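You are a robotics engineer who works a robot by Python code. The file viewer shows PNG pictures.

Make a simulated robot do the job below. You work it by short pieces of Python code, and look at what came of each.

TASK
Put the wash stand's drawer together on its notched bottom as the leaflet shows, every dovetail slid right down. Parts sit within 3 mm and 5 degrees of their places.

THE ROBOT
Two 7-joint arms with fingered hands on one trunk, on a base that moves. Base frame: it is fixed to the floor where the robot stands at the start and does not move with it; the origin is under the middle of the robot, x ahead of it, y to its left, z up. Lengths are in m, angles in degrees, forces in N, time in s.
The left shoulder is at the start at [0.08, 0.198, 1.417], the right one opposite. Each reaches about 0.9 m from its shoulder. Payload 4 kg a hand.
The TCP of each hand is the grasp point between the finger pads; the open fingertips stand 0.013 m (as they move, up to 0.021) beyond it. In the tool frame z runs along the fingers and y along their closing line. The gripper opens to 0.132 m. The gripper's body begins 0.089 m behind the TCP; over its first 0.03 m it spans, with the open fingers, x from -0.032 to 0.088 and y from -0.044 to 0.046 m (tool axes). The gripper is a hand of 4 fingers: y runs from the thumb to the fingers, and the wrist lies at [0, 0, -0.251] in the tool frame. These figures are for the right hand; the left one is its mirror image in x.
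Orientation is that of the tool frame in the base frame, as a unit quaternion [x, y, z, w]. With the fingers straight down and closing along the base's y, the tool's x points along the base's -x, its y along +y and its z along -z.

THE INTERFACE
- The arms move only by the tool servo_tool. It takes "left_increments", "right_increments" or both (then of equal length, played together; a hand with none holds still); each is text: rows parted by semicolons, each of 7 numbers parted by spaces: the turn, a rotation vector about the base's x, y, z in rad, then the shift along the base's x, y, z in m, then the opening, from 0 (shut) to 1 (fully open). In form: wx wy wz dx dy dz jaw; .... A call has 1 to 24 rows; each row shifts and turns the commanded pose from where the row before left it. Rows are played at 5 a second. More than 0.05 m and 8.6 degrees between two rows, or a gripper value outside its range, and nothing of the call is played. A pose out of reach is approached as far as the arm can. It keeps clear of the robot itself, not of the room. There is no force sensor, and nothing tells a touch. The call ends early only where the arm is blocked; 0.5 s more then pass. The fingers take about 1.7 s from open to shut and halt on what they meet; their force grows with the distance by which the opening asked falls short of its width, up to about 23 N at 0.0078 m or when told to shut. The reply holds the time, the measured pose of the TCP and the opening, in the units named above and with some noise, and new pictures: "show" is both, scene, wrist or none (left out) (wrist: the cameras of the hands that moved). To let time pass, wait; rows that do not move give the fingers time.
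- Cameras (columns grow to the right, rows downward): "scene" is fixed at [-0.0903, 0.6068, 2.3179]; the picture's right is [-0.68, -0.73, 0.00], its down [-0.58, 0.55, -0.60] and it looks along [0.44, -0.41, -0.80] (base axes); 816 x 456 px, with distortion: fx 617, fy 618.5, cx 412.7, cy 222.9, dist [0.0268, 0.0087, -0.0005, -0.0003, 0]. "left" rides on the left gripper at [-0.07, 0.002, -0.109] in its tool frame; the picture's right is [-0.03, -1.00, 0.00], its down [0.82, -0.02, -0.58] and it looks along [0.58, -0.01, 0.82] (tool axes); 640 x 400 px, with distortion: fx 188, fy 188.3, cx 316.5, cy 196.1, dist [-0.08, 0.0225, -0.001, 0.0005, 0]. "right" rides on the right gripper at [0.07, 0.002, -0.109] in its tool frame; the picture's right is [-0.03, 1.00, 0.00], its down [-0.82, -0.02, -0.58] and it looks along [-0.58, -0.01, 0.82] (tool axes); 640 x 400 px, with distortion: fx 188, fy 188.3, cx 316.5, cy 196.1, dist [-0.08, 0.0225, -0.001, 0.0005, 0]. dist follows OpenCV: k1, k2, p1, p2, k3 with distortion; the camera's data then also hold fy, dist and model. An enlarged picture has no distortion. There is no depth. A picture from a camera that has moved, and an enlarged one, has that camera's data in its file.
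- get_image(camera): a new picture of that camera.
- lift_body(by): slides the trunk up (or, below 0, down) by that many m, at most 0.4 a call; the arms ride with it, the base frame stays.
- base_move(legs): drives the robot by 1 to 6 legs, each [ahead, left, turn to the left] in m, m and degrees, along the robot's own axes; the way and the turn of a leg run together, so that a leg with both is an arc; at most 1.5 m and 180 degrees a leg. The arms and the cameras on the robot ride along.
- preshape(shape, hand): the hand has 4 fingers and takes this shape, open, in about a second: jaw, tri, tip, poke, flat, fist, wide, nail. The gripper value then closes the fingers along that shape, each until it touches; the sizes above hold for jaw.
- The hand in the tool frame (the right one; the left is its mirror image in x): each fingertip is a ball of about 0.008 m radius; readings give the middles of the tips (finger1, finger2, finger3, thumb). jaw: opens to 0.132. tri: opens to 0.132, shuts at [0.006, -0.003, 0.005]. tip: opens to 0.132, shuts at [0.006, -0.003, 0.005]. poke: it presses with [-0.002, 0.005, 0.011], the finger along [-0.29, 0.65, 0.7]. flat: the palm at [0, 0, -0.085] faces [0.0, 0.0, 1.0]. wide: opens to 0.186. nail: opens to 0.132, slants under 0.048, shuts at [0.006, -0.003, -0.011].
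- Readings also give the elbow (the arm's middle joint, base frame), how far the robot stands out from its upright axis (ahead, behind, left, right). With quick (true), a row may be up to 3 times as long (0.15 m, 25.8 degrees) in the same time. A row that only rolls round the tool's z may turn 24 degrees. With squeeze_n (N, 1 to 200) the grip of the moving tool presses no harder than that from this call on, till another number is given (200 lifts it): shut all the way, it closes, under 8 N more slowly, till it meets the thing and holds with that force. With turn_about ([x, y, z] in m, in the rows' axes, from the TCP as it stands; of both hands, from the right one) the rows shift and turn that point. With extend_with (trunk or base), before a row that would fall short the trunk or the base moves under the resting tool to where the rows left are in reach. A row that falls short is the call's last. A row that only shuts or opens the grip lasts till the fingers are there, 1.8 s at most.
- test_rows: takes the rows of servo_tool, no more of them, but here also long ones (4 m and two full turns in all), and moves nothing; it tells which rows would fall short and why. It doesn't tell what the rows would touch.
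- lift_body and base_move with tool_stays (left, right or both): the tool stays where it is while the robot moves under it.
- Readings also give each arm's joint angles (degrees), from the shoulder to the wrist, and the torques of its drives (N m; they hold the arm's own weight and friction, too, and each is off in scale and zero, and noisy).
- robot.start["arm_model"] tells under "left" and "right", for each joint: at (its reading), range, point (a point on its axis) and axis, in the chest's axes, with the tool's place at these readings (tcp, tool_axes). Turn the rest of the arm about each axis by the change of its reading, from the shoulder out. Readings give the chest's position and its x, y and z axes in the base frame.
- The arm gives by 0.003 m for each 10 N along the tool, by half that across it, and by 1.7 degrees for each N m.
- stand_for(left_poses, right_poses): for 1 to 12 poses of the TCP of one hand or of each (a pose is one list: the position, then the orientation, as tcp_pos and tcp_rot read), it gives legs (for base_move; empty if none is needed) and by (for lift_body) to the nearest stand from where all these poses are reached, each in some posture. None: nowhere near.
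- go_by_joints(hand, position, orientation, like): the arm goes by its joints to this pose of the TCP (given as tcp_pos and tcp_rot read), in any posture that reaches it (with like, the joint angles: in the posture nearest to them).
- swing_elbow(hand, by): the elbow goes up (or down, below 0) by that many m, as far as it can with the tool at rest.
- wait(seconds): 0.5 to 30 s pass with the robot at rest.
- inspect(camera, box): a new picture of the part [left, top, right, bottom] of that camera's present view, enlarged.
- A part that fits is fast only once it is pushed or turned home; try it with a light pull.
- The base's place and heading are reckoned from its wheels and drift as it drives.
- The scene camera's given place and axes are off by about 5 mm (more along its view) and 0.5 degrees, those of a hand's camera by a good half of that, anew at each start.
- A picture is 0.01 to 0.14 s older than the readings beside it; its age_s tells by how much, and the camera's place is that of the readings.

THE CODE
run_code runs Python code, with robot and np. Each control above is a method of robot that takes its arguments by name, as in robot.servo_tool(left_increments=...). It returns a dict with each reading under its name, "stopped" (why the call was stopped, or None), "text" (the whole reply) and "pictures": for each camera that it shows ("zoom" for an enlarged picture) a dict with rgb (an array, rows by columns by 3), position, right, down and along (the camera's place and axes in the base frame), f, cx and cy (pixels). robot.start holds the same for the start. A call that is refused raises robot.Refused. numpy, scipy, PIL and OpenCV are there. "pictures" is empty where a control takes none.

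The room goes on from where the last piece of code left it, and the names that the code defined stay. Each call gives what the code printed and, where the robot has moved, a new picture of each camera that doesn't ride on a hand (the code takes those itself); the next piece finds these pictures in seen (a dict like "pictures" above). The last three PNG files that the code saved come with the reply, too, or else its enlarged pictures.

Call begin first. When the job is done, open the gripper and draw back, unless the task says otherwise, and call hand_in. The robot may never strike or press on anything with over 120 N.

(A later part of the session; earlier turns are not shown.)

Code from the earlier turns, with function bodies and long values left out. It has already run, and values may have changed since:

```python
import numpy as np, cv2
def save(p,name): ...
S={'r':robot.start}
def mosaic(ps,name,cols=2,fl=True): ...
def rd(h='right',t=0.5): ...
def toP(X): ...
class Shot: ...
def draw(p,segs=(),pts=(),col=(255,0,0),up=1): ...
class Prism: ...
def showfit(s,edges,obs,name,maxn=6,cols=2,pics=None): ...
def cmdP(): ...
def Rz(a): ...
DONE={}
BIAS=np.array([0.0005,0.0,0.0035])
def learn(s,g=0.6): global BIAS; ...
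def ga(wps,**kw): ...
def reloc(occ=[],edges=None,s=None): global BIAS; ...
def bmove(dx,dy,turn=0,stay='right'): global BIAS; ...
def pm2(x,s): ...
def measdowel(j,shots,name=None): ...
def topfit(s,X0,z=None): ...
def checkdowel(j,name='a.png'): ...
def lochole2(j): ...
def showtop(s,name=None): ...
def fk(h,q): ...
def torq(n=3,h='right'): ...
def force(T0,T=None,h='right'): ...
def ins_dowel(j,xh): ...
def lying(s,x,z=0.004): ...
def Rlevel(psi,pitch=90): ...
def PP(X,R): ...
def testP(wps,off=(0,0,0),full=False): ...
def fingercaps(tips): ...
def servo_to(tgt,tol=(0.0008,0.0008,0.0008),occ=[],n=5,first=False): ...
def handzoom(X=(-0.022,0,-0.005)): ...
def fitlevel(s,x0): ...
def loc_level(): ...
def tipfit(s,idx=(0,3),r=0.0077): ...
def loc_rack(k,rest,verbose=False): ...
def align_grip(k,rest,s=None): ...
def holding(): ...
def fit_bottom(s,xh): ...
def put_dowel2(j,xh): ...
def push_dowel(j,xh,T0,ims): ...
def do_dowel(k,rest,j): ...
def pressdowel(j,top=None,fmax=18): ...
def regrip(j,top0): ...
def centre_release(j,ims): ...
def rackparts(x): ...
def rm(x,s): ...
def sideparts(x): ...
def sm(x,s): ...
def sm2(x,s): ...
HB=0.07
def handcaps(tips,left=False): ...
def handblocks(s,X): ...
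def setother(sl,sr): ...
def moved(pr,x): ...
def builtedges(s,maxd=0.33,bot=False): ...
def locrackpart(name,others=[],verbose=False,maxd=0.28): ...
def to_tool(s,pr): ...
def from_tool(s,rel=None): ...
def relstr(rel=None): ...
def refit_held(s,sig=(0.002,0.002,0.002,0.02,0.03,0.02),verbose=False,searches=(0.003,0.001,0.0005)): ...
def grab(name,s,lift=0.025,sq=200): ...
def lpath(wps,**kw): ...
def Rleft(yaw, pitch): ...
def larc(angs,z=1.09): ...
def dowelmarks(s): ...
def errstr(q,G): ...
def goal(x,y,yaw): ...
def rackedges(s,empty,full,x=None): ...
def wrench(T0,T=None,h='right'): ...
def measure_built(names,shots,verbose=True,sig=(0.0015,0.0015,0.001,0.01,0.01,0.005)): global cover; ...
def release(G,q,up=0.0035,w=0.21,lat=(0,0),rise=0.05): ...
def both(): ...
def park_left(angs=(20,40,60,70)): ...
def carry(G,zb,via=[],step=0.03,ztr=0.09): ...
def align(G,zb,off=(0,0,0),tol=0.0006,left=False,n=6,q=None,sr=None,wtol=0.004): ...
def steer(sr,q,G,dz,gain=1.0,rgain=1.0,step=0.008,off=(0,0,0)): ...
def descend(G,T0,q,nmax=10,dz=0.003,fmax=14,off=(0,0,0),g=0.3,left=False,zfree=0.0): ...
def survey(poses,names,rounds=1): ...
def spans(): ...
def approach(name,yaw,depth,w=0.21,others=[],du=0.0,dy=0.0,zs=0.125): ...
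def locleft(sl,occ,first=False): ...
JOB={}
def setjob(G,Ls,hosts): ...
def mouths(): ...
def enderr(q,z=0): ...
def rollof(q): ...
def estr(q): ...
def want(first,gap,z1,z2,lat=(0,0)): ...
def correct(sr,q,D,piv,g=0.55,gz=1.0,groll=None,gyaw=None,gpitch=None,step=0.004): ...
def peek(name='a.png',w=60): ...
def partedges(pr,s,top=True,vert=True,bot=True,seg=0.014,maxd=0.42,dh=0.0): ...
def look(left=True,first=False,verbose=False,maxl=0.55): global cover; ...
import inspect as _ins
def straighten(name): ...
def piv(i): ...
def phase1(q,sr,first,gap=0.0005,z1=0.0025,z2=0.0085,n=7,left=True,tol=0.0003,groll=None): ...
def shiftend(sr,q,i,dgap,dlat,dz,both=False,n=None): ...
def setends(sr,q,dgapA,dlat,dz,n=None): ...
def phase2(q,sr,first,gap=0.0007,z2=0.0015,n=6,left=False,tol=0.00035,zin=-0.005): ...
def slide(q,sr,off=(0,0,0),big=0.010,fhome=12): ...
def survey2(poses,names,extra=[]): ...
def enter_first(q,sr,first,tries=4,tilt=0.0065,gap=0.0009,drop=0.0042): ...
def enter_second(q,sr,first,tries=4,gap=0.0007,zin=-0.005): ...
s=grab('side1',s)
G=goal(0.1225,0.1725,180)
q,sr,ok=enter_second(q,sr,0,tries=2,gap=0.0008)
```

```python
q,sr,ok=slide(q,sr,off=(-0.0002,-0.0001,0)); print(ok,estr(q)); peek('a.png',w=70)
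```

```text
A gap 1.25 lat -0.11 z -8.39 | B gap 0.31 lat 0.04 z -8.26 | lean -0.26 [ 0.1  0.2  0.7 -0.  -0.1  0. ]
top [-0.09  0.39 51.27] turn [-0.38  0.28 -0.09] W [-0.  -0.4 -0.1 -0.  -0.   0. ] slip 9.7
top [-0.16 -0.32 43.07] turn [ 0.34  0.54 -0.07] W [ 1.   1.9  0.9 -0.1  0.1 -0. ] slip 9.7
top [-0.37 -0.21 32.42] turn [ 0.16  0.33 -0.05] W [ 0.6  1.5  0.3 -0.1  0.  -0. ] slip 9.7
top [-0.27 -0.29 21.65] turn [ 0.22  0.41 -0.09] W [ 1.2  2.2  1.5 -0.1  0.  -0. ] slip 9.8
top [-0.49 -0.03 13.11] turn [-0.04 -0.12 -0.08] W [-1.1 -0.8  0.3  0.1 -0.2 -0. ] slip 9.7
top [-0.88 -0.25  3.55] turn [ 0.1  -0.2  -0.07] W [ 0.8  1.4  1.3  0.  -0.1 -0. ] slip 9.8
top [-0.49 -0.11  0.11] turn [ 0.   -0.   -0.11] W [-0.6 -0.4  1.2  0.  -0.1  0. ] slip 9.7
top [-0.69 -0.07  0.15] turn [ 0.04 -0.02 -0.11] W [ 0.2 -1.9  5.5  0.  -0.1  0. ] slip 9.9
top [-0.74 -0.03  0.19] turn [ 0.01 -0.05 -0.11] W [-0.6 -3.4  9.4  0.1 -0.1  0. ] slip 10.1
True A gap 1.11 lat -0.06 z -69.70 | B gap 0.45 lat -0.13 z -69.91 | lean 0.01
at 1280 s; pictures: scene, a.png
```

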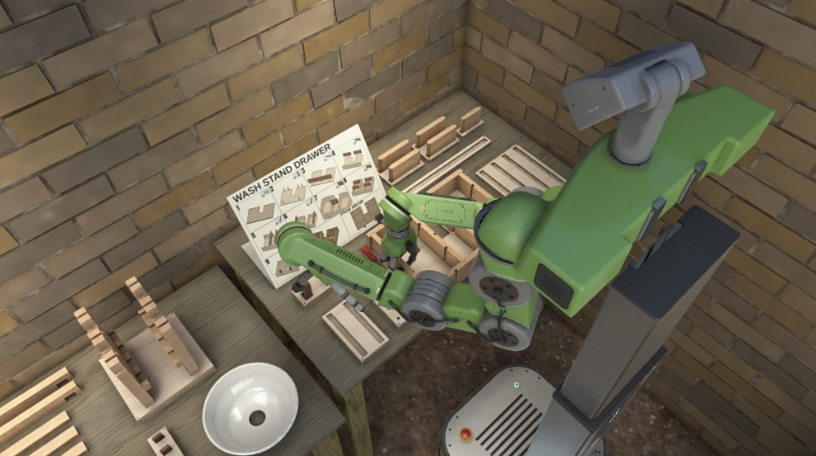

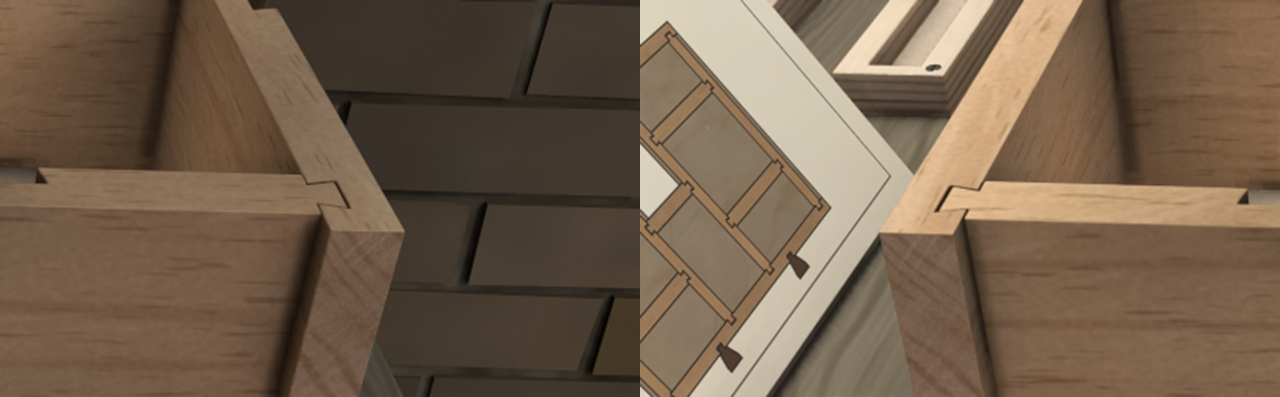

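```python
release(G,q,up=0.003,w=0.2,lat=(0.0002,0),rise=0.05)
WALLS=['front','back0','back1','side0','side1','side2','side3']
sh=survey2([((0.19,0.11,0.16),180),((0.13,0.10,0.16),90),((0.12,0.0,0.16),90),((0.12,-0.11,0.16),90)],WALLS); spans()
park_left()
mosaic([s.full for s in sh],'a.png')
```

```text
front bottom [-0.14 -0.2   0.15] turn [ 0.   -0.    0.14] ends [ 0.3 -0.2  0.1] [-0.6 -0.2  0.2] sd [0.07 0.06 0.1 ] [0.02 0.03 0.03]
back0 bottom [-0.1   0.31  0.12] turn [-0.    0.01  0.14] ends [-0.3  0.3  0.1] [0.1 0.3 0.1] sd [0.06 0.05 0.08] [0.02 0.03 0.02]
back1 bottom [-0.34 -0.37  0.19] turn [-0.    0.01  0.15] ends [-0.5 -0.4  0.2] [-0.1 -0.4  0.2] sd [0.06 0.04 0.09] [0.03 0.03 0.03]
side0 bottom [0.2  0.19 0.03] turn [-0.01 -0.    0.13] ends [ 0.2 -0.1  0. ] [0.2 0.5 0. ] sd [0.07 0.04 0.09] [0.03 0.02 0.02]
side1 bottom [-0.75 -0.11 -0.01] turn [ 0.01 -0.01 -0.1 ] ends [-0.7 -0.3  0. ] [-0.7  0.1 -0. ] sd [0.07 0.05 0.09] [0.03 0.02 0.03]
side2 bottom [-0.29  0.15  0.13] turn [ 0.   -0.02  0.09] ends [-0.3 -0.   0.1] [-0.3  0.4  0.2] sd [0.05 0.04 0.07] [0.03 0.02 0.02]
side3 bottom [-0.48 -0.26  0.13] turn [-0.01 -0.01 -0.04] ends [-0.5 -0.3  0.2] [-0.5 -0.2  0.1] sd [0.05 0.04 0.07] [0.03 0.02 0.02]
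[(250, 0.039), (154, 0.027), (221, 0.033), (199, 0.037)]
outer R span-245 top/bottom [np.float64(-0.2), np.float64(-0.2)] front groove [ 0.27 -0.2   0.  ] back groove [0.07 0.32 0.  ]
inner R span-245 top/bottom [np.float64(-0.2), np.float64(-0.2)] front groove [-0.04 -0.2   0.  ] back groove [-0.24  0.32  0.  ]
inner L span-245 top/bottom [np.float64(0.09), np.float64(0.09)] front groove [-0.26 -0.2   0.  ] back groove [-0.17 -0.37  0.  ]
outer L span-245 top/bottom [np.float64(0.07), np.float64(0.07)] front groove [-0.57 -0.2   0.  ] back groove [-0.49 -0.37  0.  ]
at 1297 s; pictures: scene, a.png
```

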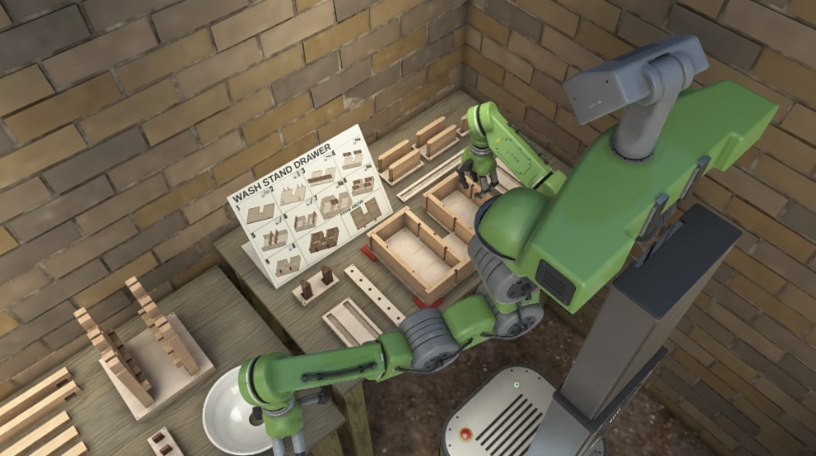

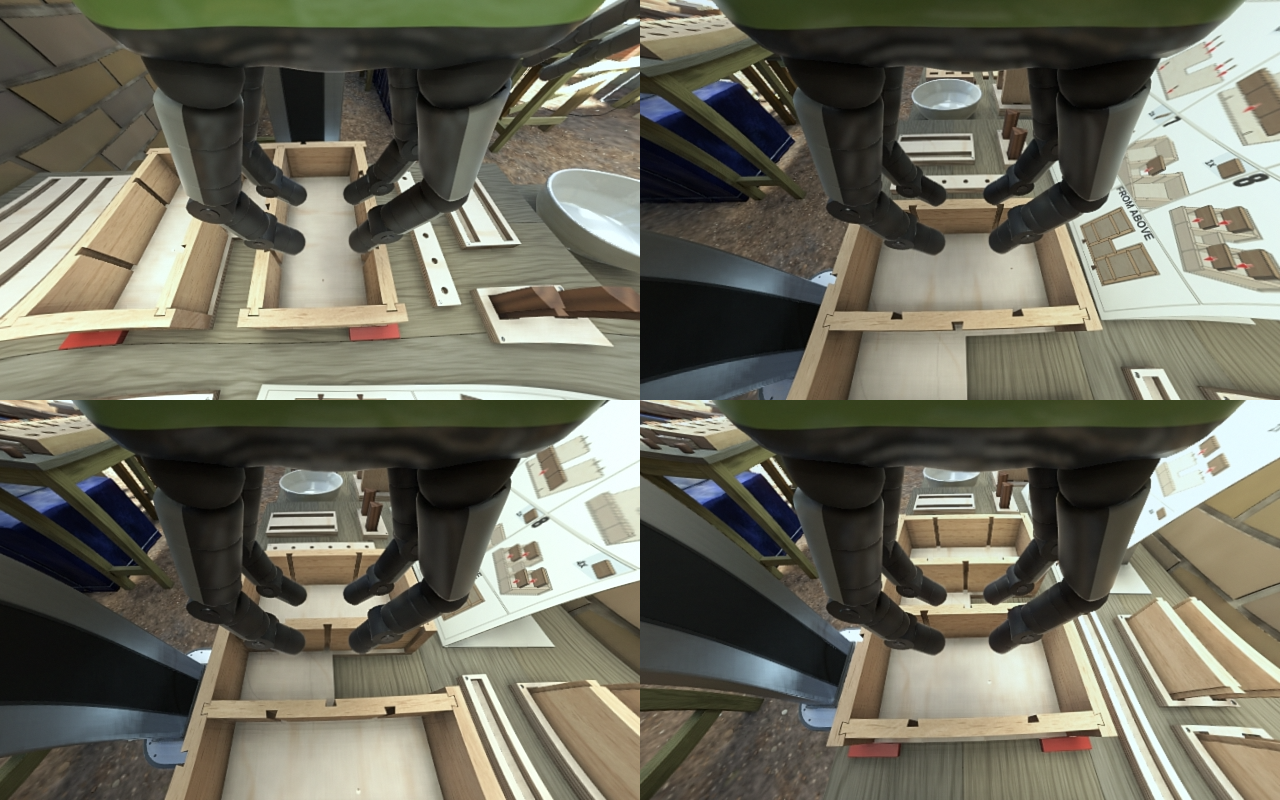

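```python
rd(); print(S['r']['left_tcp_pos'],S['r']['robot x, y, heading'],S['r']['stands out'])
ga([((0.23,-0.2,0.17),90)])
bmove(0.2,-0.03)
s=Shot(); s=reloc(edges=builtedges(s),s=s); print(len(s.ob))
print(testP([((0.4069,-0.3904,0.14),90),((0.4069,-0.3904,0.055),90)]))
print(testP([((0.3,-0.3,0.17),0),((0.4069,-0.3904,0.14),-90),((0.4069,-0.3904,0.055),-90)]))
save(s.full,'a.png')
```

```text
[0.3781, 0.5047, 1.0945] [0.1463, -0.1082, -0.2] [0.531, 0.275, 0.694, 0.275]
base [0.3195, -0.1312, -0.3] None [0.3219, -0.129, 1.4272]
n 115 inl 103 med 0.053 x [0.] sd [1000.      0.45    0.46    0.24    0.13    0.09    0.12]
reloc: shift [ 1.2  0.1 -0.1] yaw 0.06 PB [ 0.5009 -0.1709  0.8325] -1.07
115
every row is in reach
every row is in reach
at 1304 s; pictures: scene, a.png
```

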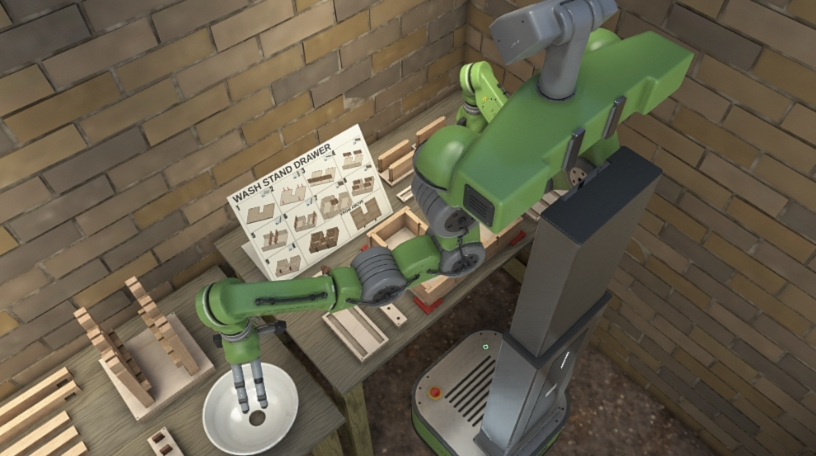

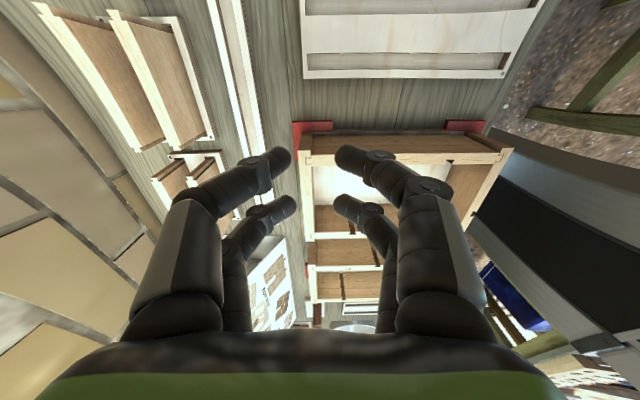

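```python
rd(); print('elbow',toP(np.array(S['r']['right_elbow'])),S['r']['right_joint angles'])
ga([((0.3,-0.28,0.17),0),((0.38,-0.36,0.15),-90)],astep=8)
rd(); print('elbow',toP(np.array(S['r']['right_elbow'])),S['r']['right_joint angles'])
s=approach('notch',-90,0.014,w=0.2,others=['div2','div3'],zs=0.14)
save(s.full,'a.png')
```

```text
elbow [-0.06457404 -0.16313906  0.33724422] [7.7, -32.4, 68.1, 77.0, 119.8, 147.9, -67.2]
elbow [ 0.09743483 -0.24253135  0.34934422] [23.7, 28.3, 12.0, 66.7, 128.4, 136.3, 105.5]
hover (array([ 0.16751412, -0.5471679 ,  0.60875289]), array([ 0.08703816,  0.18731722, -0.10439637])) 51 [0.13 0.11 0.08] w 0.0269
  above (tool) [  0.04   0.04 -25.28]
  grip err (tool) [-1.04 -1.3  -0.18] [ 0.05  0.13 -0.11] 50 F [0.1 0.  0. ]
  grip err (tool) [ 0.55 -0.28 -0.4 ] [ 0.1   0.18 -0.12] 50 F [0.1 0.  0. ]
at 1321 s; pictures: scene, a.png
```

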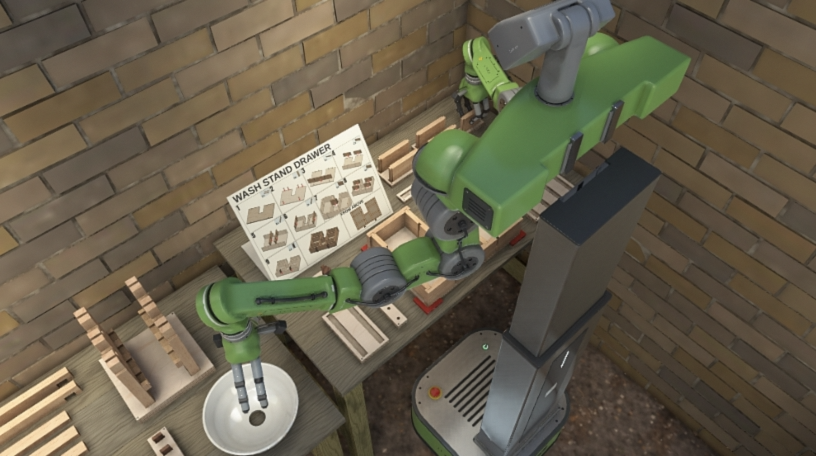

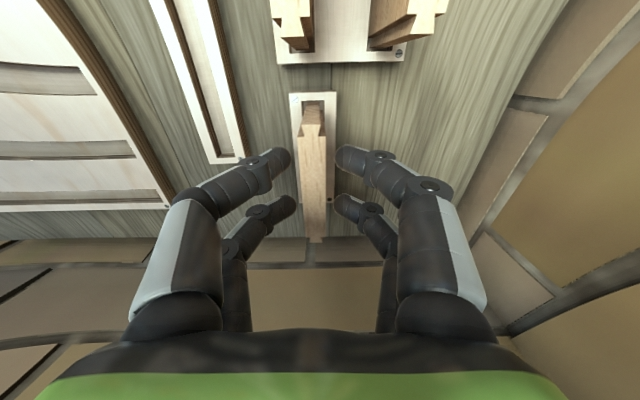

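```python
s=grab('notch',s); print((s.hsd*1000).round(2))
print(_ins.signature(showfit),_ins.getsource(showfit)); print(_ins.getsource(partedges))
c=cmdP()[0]+BIAS
ga([((c[0],c[1],0.16),),((0.27,-0.16,0.16),-90)])
r=bmove(-0.13,0.01); print(r['text'][:300])
s=Shot(); q=from_tool(s); s=reloc(occ=[q],edges=builtedges(s),s=s); print(len(s.ob))
save(s.full,'a.png')
```

```text
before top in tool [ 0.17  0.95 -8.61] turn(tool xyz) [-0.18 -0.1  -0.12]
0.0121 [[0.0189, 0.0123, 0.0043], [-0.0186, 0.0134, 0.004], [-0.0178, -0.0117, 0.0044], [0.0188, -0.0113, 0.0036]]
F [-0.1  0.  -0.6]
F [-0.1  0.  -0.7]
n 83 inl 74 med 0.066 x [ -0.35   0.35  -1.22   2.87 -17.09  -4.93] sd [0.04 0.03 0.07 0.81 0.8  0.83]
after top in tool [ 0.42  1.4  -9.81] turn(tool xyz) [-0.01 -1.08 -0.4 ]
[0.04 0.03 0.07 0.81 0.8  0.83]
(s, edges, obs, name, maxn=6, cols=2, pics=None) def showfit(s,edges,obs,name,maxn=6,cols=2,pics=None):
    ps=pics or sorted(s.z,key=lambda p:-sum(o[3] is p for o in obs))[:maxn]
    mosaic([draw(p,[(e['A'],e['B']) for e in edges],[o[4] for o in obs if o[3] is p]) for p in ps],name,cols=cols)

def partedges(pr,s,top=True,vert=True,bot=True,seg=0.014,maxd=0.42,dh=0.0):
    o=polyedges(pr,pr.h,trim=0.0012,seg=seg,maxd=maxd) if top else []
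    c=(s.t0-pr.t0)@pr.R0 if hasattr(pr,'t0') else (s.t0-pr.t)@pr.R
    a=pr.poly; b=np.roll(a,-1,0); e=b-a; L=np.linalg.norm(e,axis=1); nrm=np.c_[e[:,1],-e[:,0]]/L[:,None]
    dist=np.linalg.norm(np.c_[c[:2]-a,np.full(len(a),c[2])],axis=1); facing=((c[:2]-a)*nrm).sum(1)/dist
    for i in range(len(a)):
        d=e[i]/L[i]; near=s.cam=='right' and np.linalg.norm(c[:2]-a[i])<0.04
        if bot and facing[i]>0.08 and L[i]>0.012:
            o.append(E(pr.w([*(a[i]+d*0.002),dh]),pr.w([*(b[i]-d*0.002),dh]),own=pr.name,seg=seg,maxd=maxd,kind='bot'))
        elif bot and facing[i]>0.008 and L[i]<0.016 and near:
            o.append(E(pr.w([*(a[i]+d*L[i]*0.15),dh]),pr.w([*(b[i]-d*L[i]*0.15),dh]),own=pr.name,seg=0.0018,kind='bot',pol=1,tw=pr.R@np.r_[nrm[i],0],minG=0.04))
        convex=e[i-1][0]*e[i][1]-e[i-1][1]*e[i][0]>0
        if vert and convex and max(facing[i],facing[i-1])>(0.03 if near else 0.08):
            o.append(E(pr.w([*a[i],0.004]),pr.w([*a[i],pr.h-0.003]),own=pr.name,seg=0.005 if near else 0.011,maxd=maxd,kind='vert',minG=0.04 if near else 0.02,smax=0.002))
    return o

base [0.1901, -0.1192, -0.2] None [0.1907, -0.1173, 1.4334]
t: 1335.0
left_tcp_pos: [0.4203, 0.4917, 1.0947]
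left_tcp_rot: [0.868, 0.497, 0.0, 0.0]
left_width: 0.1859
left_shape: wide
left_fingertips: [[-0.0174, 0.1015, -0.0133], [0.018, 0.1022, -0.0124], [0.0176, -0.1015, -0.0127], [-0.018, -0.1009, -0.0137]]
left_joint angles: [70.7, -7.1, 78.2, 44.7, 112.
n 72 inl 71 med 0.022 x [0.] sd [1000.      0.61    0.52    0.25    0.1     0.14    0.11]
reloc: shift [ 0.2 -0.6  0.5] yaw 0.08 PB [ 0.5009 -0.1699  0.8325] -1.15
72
at 1336 s; pictures: scene, a.png
```

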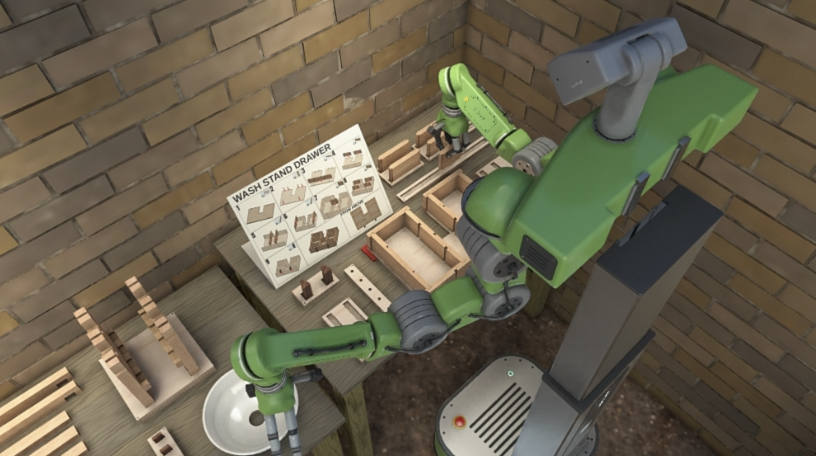

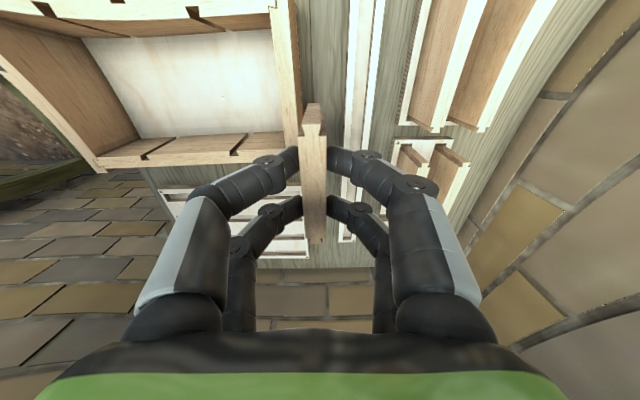

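```python
G=goal(0.1225,0.0,90); setjob(G,0.0741,['side2','side3'])
print(testP([((0.1225,0,0.16),-90),((0.1225,0,0.055),-90)]))
carry(G,0.084,ztr=0.097); rd(); print(S['r']['right_joint angles'])
T0=torq(); q,sr=look(left=False); learn(sr); print(estr(q),look.n,(look.sd*1000).round(2)); print(errstr(q,G)); print(relstr())
save(sr.full,'b.png')
z=[sr.zoom(q.w([0.04,0,0.035]),w=50),sr.zoom(q.w([-0.04,0,0.07]),w=50)]
mosaic([draw(p,[(e['A'],e['B']) for e in partedges(q,sr)],[]) for p in z]+z,'a.png')
```

```text
every row is in reach
[-21.6, -8.7, 36.3, 87.2, 118.2, 151.6, 140.1]
A gap 0.30 lat 0.44 z 16.11 | B gap 0.40 lat -0.15 z 16.44 | lean 0.46 [(177, 0.031)] [0.07 0.06 0.09 1.14 0.94 0.76 1.  ]
bottom [-0.56 -0.1  86.27] turn [ 0.25 -0.46 -0.33] ends [-0.8 -0.1 86.1] [-0.3 -0.1 86.5]
top in tool [ 0.7   1.15 -9.82] turn(tool xyz) [-0.45 -1.01  0.04]
at 1341 s; pictures: scene, b.png, a.png
```

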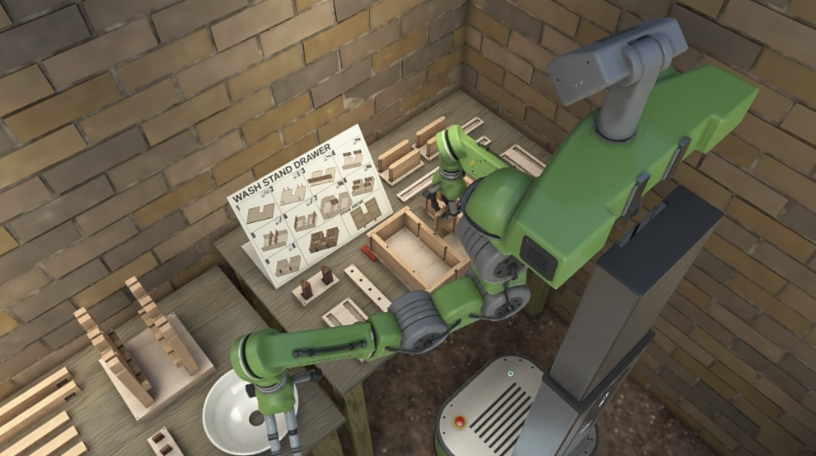

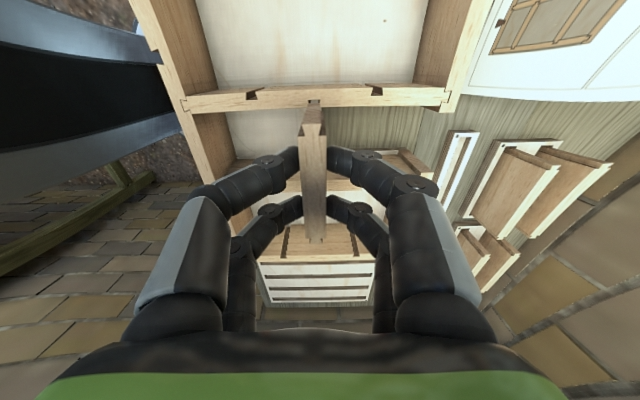

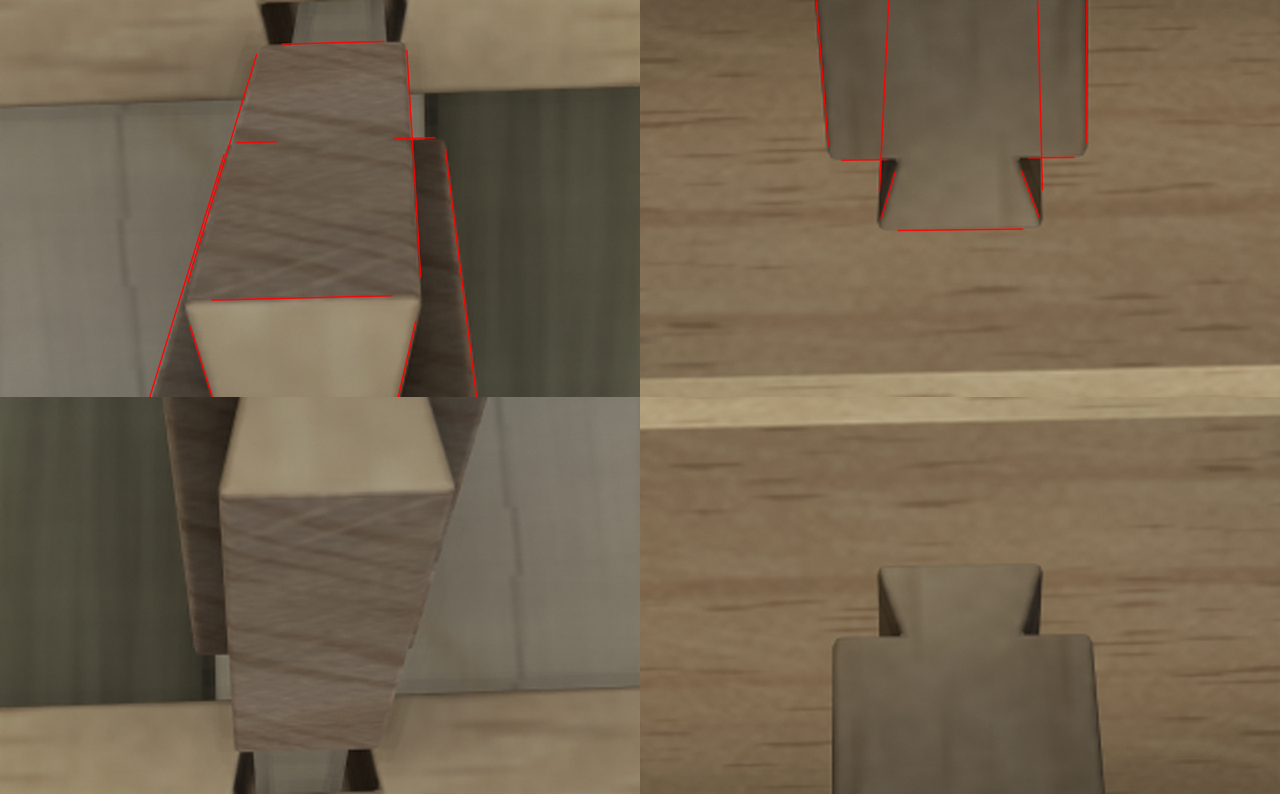

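```python
def peekr(name='a.png',w=50):
    s=Shot(); q=from_tool(s); L=JOB['Ls']/2; M=mouths()
    near=int(np.linalg.norm(q.w([L,0,HB])-s.t0)<np.linalg.norm(q.w([-L,0,HB])-s.t0))
    ms=[M[near],M[1-near]]
    mosaic([s.zoom(m[0],w=w) for m in ms if m is not None],name)
q,sr,ok=enter_first(q,sr,1,tries=2,tilt=0.004,gap=0.0007); print(ok); peekr()
```

```text
p1 A gap 0.41 lat 0.11 z 4.38 | B gap 0.36 lat -0.49 z 1.03 | lean -0.10 [(184, 0.031)]
p1 A gap 0.21 lat -1.01 z 5.88 | B gap 0.59 lat -1.00 z 2.03 | lean 0.23 [(182, 0.035)]
p1 A gap -0.33 lat -0.72 z 5.20 | B gap 1.13 lat -0.71 z 1.30 | lean 0.27 [(181, 0.033)]
p1 A gap 0.60 lat -0.26 z 5.43 | B gap 0.20 lat -0.25 z 1.55 | lean 0.27 [(180, 0.031)]
p1 A gap -0.40 lat 0.59 z 6.07 | B gap 1.23 lat 0.64 z 1.65 | lean -0.13 [(181, 0.036)]
p1 A gap 1.54 lat 1.03 z 5.42 | B gap -0.77 lat 1.09 z 2.16 | lean -0.11 [(180, 0.033)]
drop1 A gap 0.05 lat -0.54 z 0.95 | B gap 0.74 lat -0.11 z -2.81 | lean 0.76 [ 0.4 -0.4 -1.4] top in tool [ 0.45  0.88 -9.62] turn(tool xyz) [-1.38 -1.1  -0.27]
True
at 1351 s; pictures: scene, a.png
```

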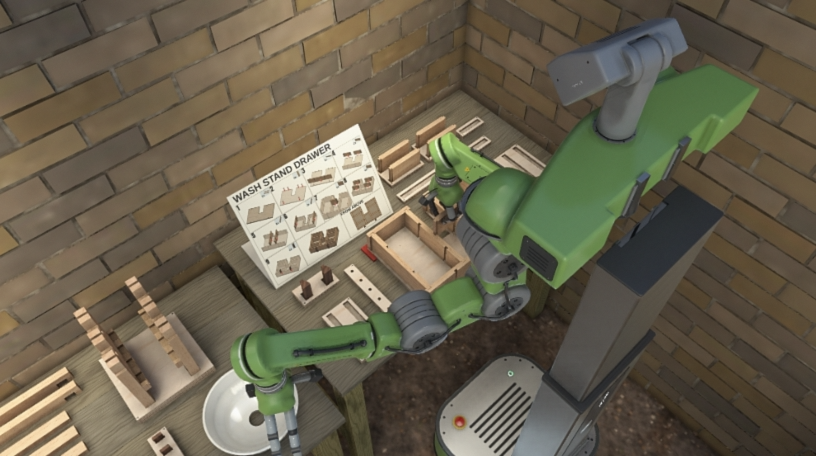

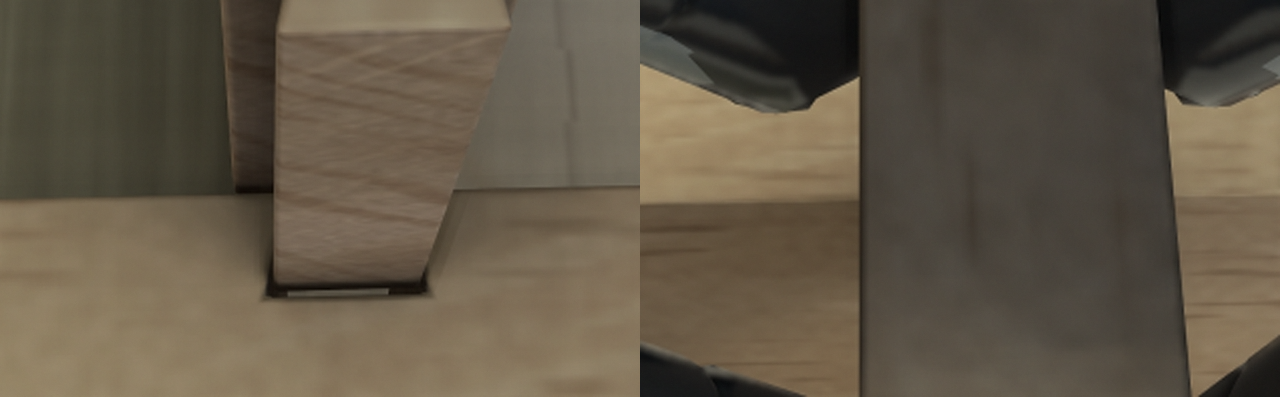

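```python
q,sr,ok=enter_second(q,sr,1,tries=2,gap=0.0005,zin=-0.003); print(ok); peekr()
```

```text
p2 A gap 0.09 lat 0.02 z 1.63 | B gap 0.73 lat -0.05 z -2.69 | lean 0.25 [-1.4 -0.4 -0. ]
p2 A gap 0.02 lat 0.00 z 1.63 | B gap 0.80 lat -0.06 z -2.75 | lean 0.25 [-1.  -0.4 -0.4]
p2 A gap 0.06 lat 0.04 z 1.53 | B gap 0.77 lat -0.05 z -2.79 | lean 0.24 [-1.2 -0.3 -0.2]
p2 A gap 0.45 lat 0.65 z 1.62 | B gap 0.42 lat 0.08 z -3.46 | lean 0.50 [-0.9 -3.1  1.8]
p2 A gap 0.50 lat 0.48 z 1.79 | B gap 0.37 lat 0.07 z -3.24 | lean 0.20 [-1.4 -1.8  0.1]
p2 A gap 0.38 lat -0.24 z 1.77 | B gap 0.49 lat -0.09 z -3.24 | lean 0.28 [-1.6 -2.1 -0.5]
drop2 A gap 0.30 lat -0.02 z -3.45 | B gap 0.42 lat -0.15 z -5.06 | lean 0.20 [-0.5 -0.5 -0.1] top in tool [ 0.58  1.   -9.5 ] turn(tool xyz) [-0.88 -1.11  0.21]
True
at 1365 s; pictures: scene, a.png
```

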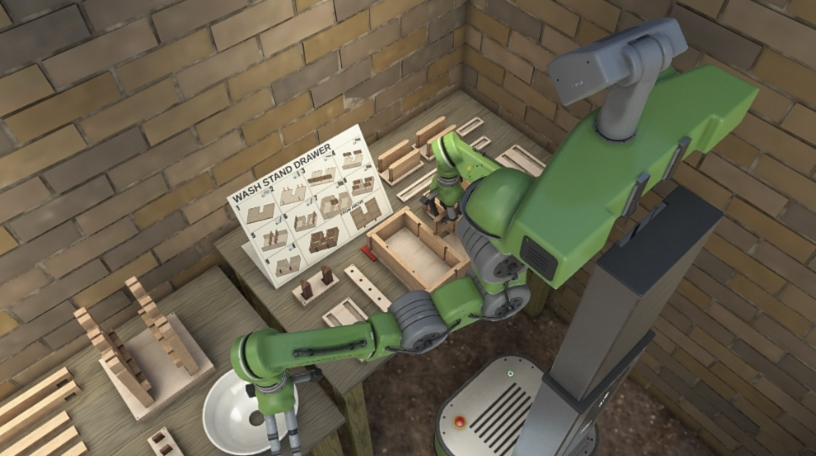

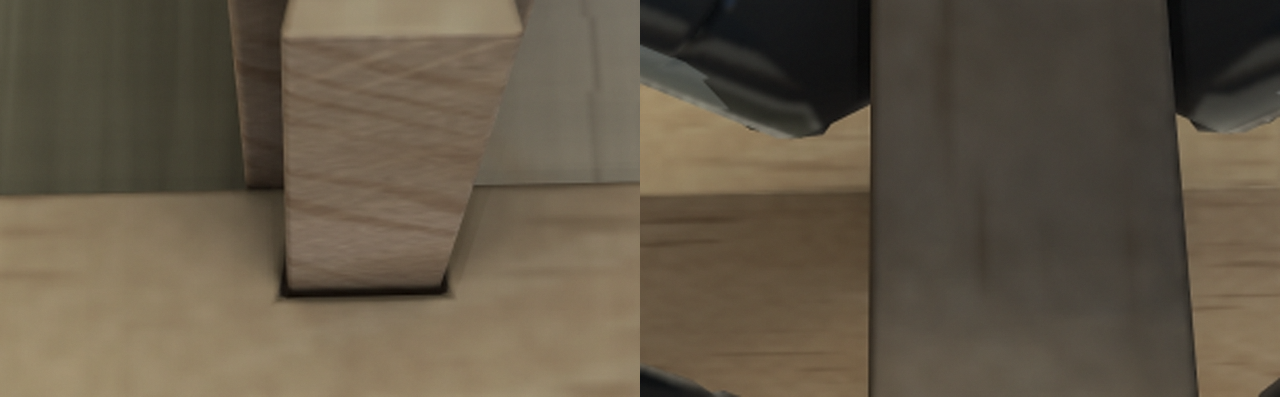

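```python
def slide(q,sr,off=(0,0,0),big=0.010,fhome=12,zstop=None,level=True):
    G=JOB['G']
    if level:
        e=enderr(q); zm=e[:,2].min()-0.001
        setends(sr,q,0,(0,0),(zm-e[0,2],(zm-e[1,2])*0.9) if e[0,2]<e[1,2] else ((zm-e[0,2])*0.9,zm-e[1,2]),n=3); W=wrench(T0); q,sr=look(left=False); print(estr(q),W.round(1))
    zs=zstop or 0.0025
    while q.t[2]>zs+0.002:
        z0=q.t[2]; dz=min(big,q.t[2]-zs); q,sr=descend(G,T0,q,nmax=1,dz=dz,fmax=8,g=0.45,off=off)
        if z0-q.t[2]<dz*0.4-0.0005: print('stuck'); return q,sr,False
    if zstop: return q,sr,False
    q,sr=descend(G,T0,q,nmax=6,dz=0.0025,fmax=fhome,g=0.3,off=off)
    return q,sr,q.t[2]<0.0007
q,sr,ok=slide(q,sr,off=(-0.0003,0,0),zstop=0.012); print(ok,estr(q)); save(sr.full,'b.png')
mosaic([sr.zoom(np.array([0.1225+dx,0.035,0.07]),w=110) for dx in (-0.025,0.025)],'a.png')
```

```text
A gap 0.35 lat -0.03 z -5.94 | B gap 0.35 lat -0.20 z -6.12 | lean 0.12 [-0.8 -1.7  1.1 -0.  -0.   0. ]
top [-1.01  0.02 53.95] turn [-0.02 -0.6   0.1 ] W [ 1.4 -0.3  1.3 -0.2  0.2  0. ] slip 9.5
top [-0.04 -0.16 42.47] turn [-0.02  0.13 -0.02] W [-0.6 -0.2 -0.4 -0.  -0.  -0. ] slip 9.4
top [-0.78 -0.59 34.21] turn [ 0.07 -0.35 -0.11] W [ 3.2  0.4  1.3 -0.2  0.2  0. ] slip 9.4
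top [-0.34  0.01 24.58] turn [-0.15 -0.19 -0.18] W [ 0.  -1.   0.2 -0.1  0.1  0. ] slip 9.4
top [-0.51 -0.71 14.53] turn [-0.04  0.35 -0.14] W [ 0.9  0.   0.5 -0.1  0.1  0. ] slip 9.2
top [-0.44  0.01 11.85] turn [-0.21 -0.23  0.03] W [ 0.3 -2.7  0.9 -0.1  0.1  0. ] slip 9.4
False A gap 0.15 lat -0.18 z -58.02 | B gap 0.55 lat -0.32 z -58.29 | lean 0.23
at 1382 s; pictures: scene, b.png, a.png
```

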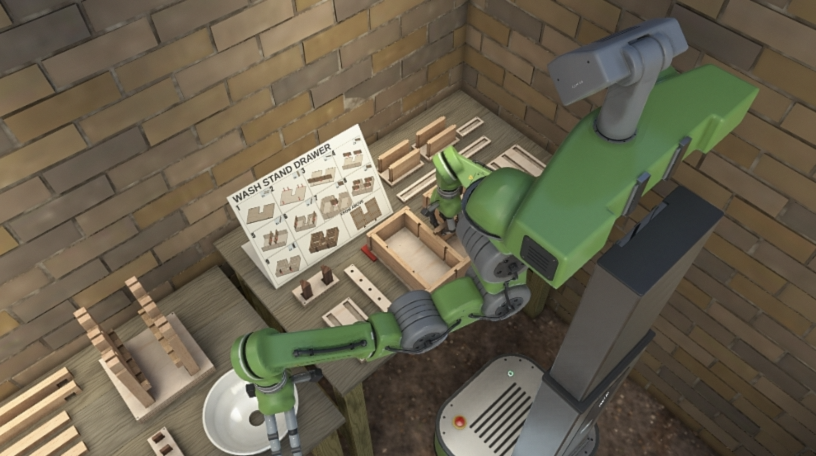

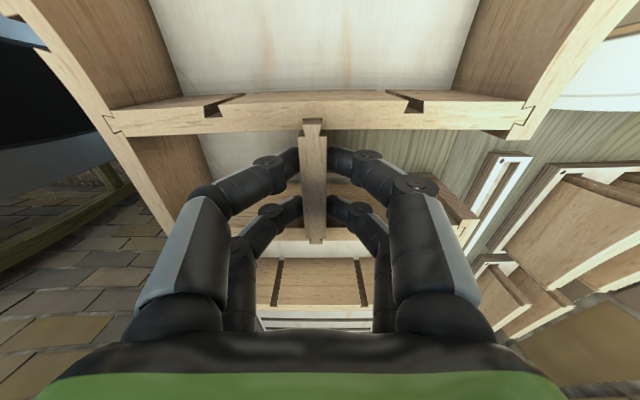

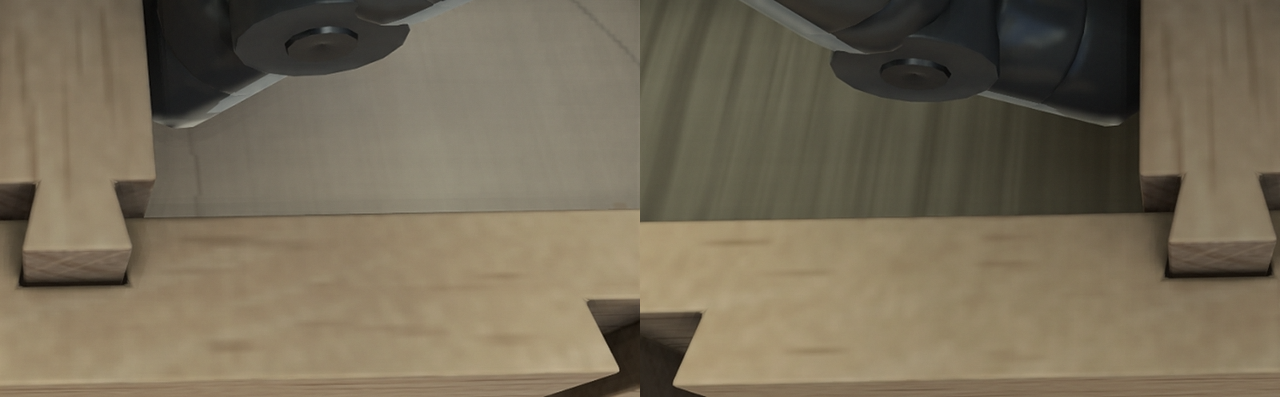

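```python
q,sr,ok=slide(q,sr,off=(-0.0003,0,0),level=False); print(ok,estr(q)); peekr()
```

```text
top [-0.19 -0.13  2.74] turn [-0.44  0.2   0.13] W [-0.4 -0.9  1.3 -0.2  0.3  0. ] slip 9.5
top [-0.19  0.18  0.81] turn [0.24 0.14 0.11] W [-0.6 -0.6  0.9 -0.2  0.1  0. ] slip 10.1
top [-0.26  0.71  0.85] turn [ 0.5   0.02 -0.04] W [-1.9 -1.4  5.  -0.1  0.1  0. ] slip 11.0
top [-0.24  0.61  0.52] turn [ 0.29 -0.06  0.08] W [-1.3 -4.5 10.5 -0.1  0.2  0. ] slip 10.9
True A gap 1.36 lat -0.22 z -69.67 | B gap -0.66 lat -0.28 z -69.30 | lean 0.06
at 1391 s; pictures: scene, a.png
```

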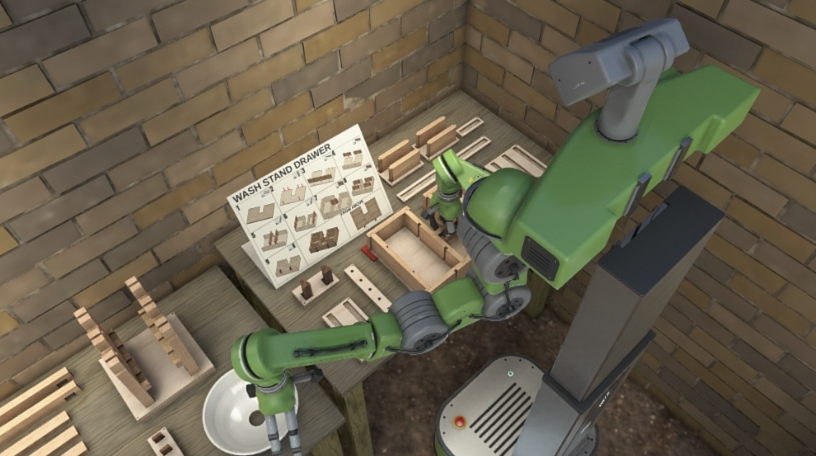

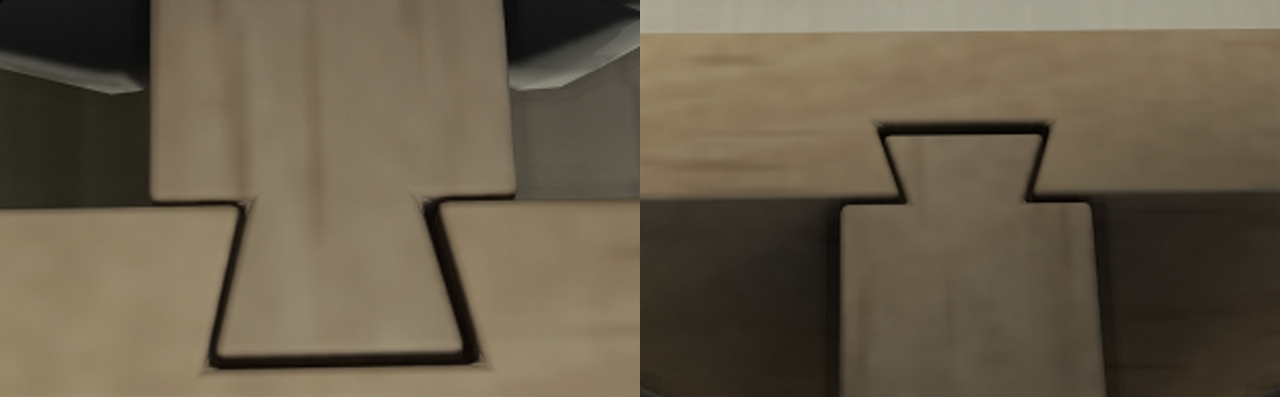

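```python
release(G,q,up=0.003,w=0.19,lat=(0,-0.0004),rise=0.05)
WALLS.append('notch')
sh=survey2([((0.12,-0.02,0.16),-90),((0.12,-0.08,0.16),0),((0.13,0.10,0.16),90),((0.13,-0.11,0.16),90)],WALLS)
def dspans():
    for nm,x,a,b in (('R front',0.0675,'side0','side2'),('R rear',0.1775,'side0','side2'),('L front',0.0675,'side3','side1'),('L rear',0.1775,'side3','side1')):
        y=0.10875*(1 if nm[0]=='L' else -1); J=dict(JOB); setjob(Prism(DONE['notch'].poly,HB,(x,y,0),Rz(np.pi/2),'x'),0.1116,[a,b]); M=mouths(); JOB.clear(); JOB.update(J)
        print(nm,'slack',round((M[1][0]-M[0][0])[1]*1000-111.6,2),'X',round((M[0][0][0]-x)*1000,2),round((M[1][0][0]-x)*1000,2))
dspans()
```

```text
front bottom [-0.6  -0.04  0.12] turn [-0.   -0.01  0.12] ends [-0.2 -0.   0.1] [-1.  -0.   0.1] sd [0.3  0.06 0.12] [0.03 0.03 0.03]
back0 bottom [-0.65  0.2   0.08] turn [-0.01  0.    0.04] ends [-0.7  0.2  0.1] [-0.6  0.2  0.1] sd [0.3  0.05 0.12] [0.03 0.03 0.04]
back1 bottom [-0.78  0.13  0.14] turn [-0.01 -0.   -0.01] ends [-0.8  0.1  0.1] [-0.8  0.1  0.2] sd [0.32 0.05 0.18] [0.03 0.03 0.07]
side0 bottom [-0.32  0.14 -0.11] turn [-0.01 -0.    0.09] ends [-0.3 -0.  -0.1] [-0.3  0.3 -0.1] sd [0.3  0.04 0.1 ] [0.03 0.02 0.02]
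side1 bottom [-1.11  0.15  0.  ] turn [ 0.01 -0.    0.03] ends [-1.1  0.2  0. ] [-1.1  0.1 -0. ] sd [0.3  0.09 0.13] [0.03 0.03 0.05]
side2 bottom [-0.49  0.15  0.06] turn [-0.02  0.01  0.06] ends [-0.5  0.   0.1] [-0.5  0.3  0. ] sd [0.29 0.04 0.08] [0.03 0.02 0.02]
side3 bottom [-0.8   0.15  0.11] turn [-0.   -0.    0.04] ends [-0.8  0.2  0.1] [-0.8  0.1  0.1] sd [0.29 0.04 0.08] [0.03 0.02 0.02]
notch bottom [-0.6   0.42  0.05] turn [-0.01  0.    0.12] ends [-0.5  0.4  0. ] [-0.7  0.4  0. ] sd [0.29 0.04 0.08] [0.03 0.03 0.04]
[(242, 0.041), (223, 0.036), (162, 0.031), (216, 0.047)]
R front slack 1.13 X -0.33 -0.47
R rear slack 1.08 X -0.34 -0.47
L front slack 1.09 X -0.81 -1.11
L rear slack 1.08 X -0.81 -1.11
at 1406 s; pictures: scene, 8898_zoom.png, 8899_zoom.png, 8900_zoom.png
```

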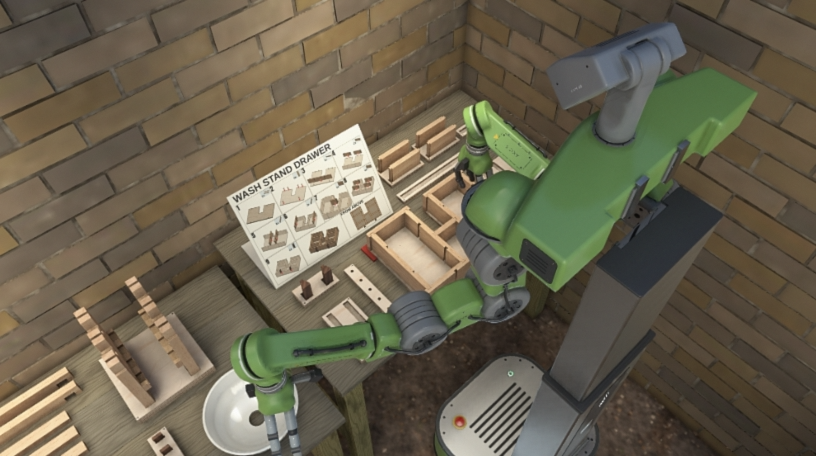

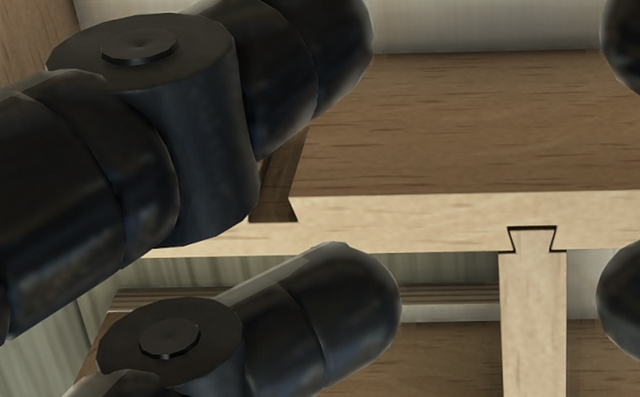

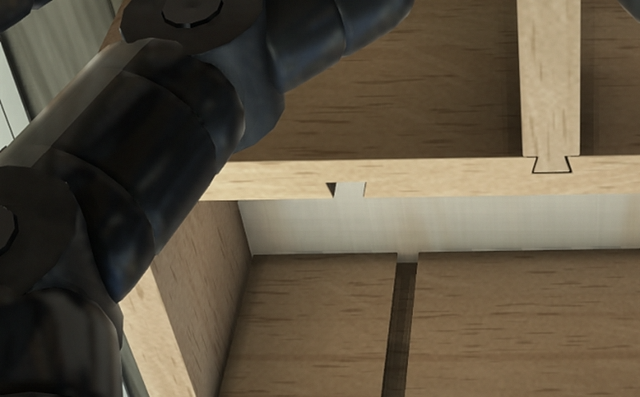

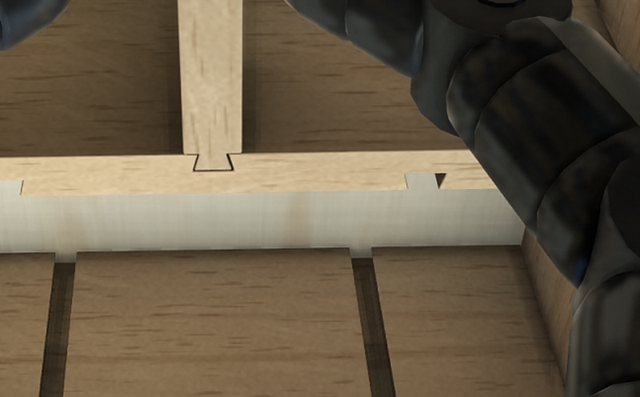

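```python
def baseto(x,y,held=False):
    rd(); b=S['r']['robot x, y, heading']; r=bmove(x-b[0],y-b[1]); t=r['text']; 
    ex=[l for l in t.split('\n') if not any(l.startswith(k) for k in ('t:','left_','right_','chest','trunk','stands','robot x'))]; print(ex)
    s=Shot(); s=reloc(occ=[from_tool(s)] if held else [],edges=builtedges(s),s=s); print(len(s.ob)); return s
ga([((0.28,-0.16,0.17),90)])
s=baseto(0.31,-0.12)
print(testP([((0.4533,-0.0905,0.14),90),((0.4533,-0.0905,0.055),90)]),testP([((0.4533,-0.25,0.14),90),((0.4533,-0.25,0.055),90)]))
s=approach('div0',90,0.0135,w=0.175,others=['div1','div2','div3'],dy=0.0004,zs=0.14)
save(s.full,'a.png')
```

```text
base [0.3119, -0.1245, -0.4] None [0.3088, -0.1201, 1.4214]
[]
n 71 inl 67 med 0.037 x [0.] sd [1000.      0.46    0.54    0.28    0.13    0.11    0.12]
reloc: shift [-0.7  0.6  1.2] yaw -0.12 PB [ 0.5011 -0.1711  0.8325] -1.03
71
every row is in reach every row is in reach
hover (array([ 1.87352095,  0.63963642, -2.77380619]), array([ 0.01553386, -0.24035658,  0.1725691 ])) 50 [0.13 0.11 0.1 ] w 0.0227
  above (tool) [ -0.98  -0.33 -26.68]
  grip err (tool) [ 0.21 -0.49 -0.89] [-0.12 -0.07 -0.12] 50 F [ 0.2  0.3 -0.1]
at 1420 s; pictures: scene, a.png
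```

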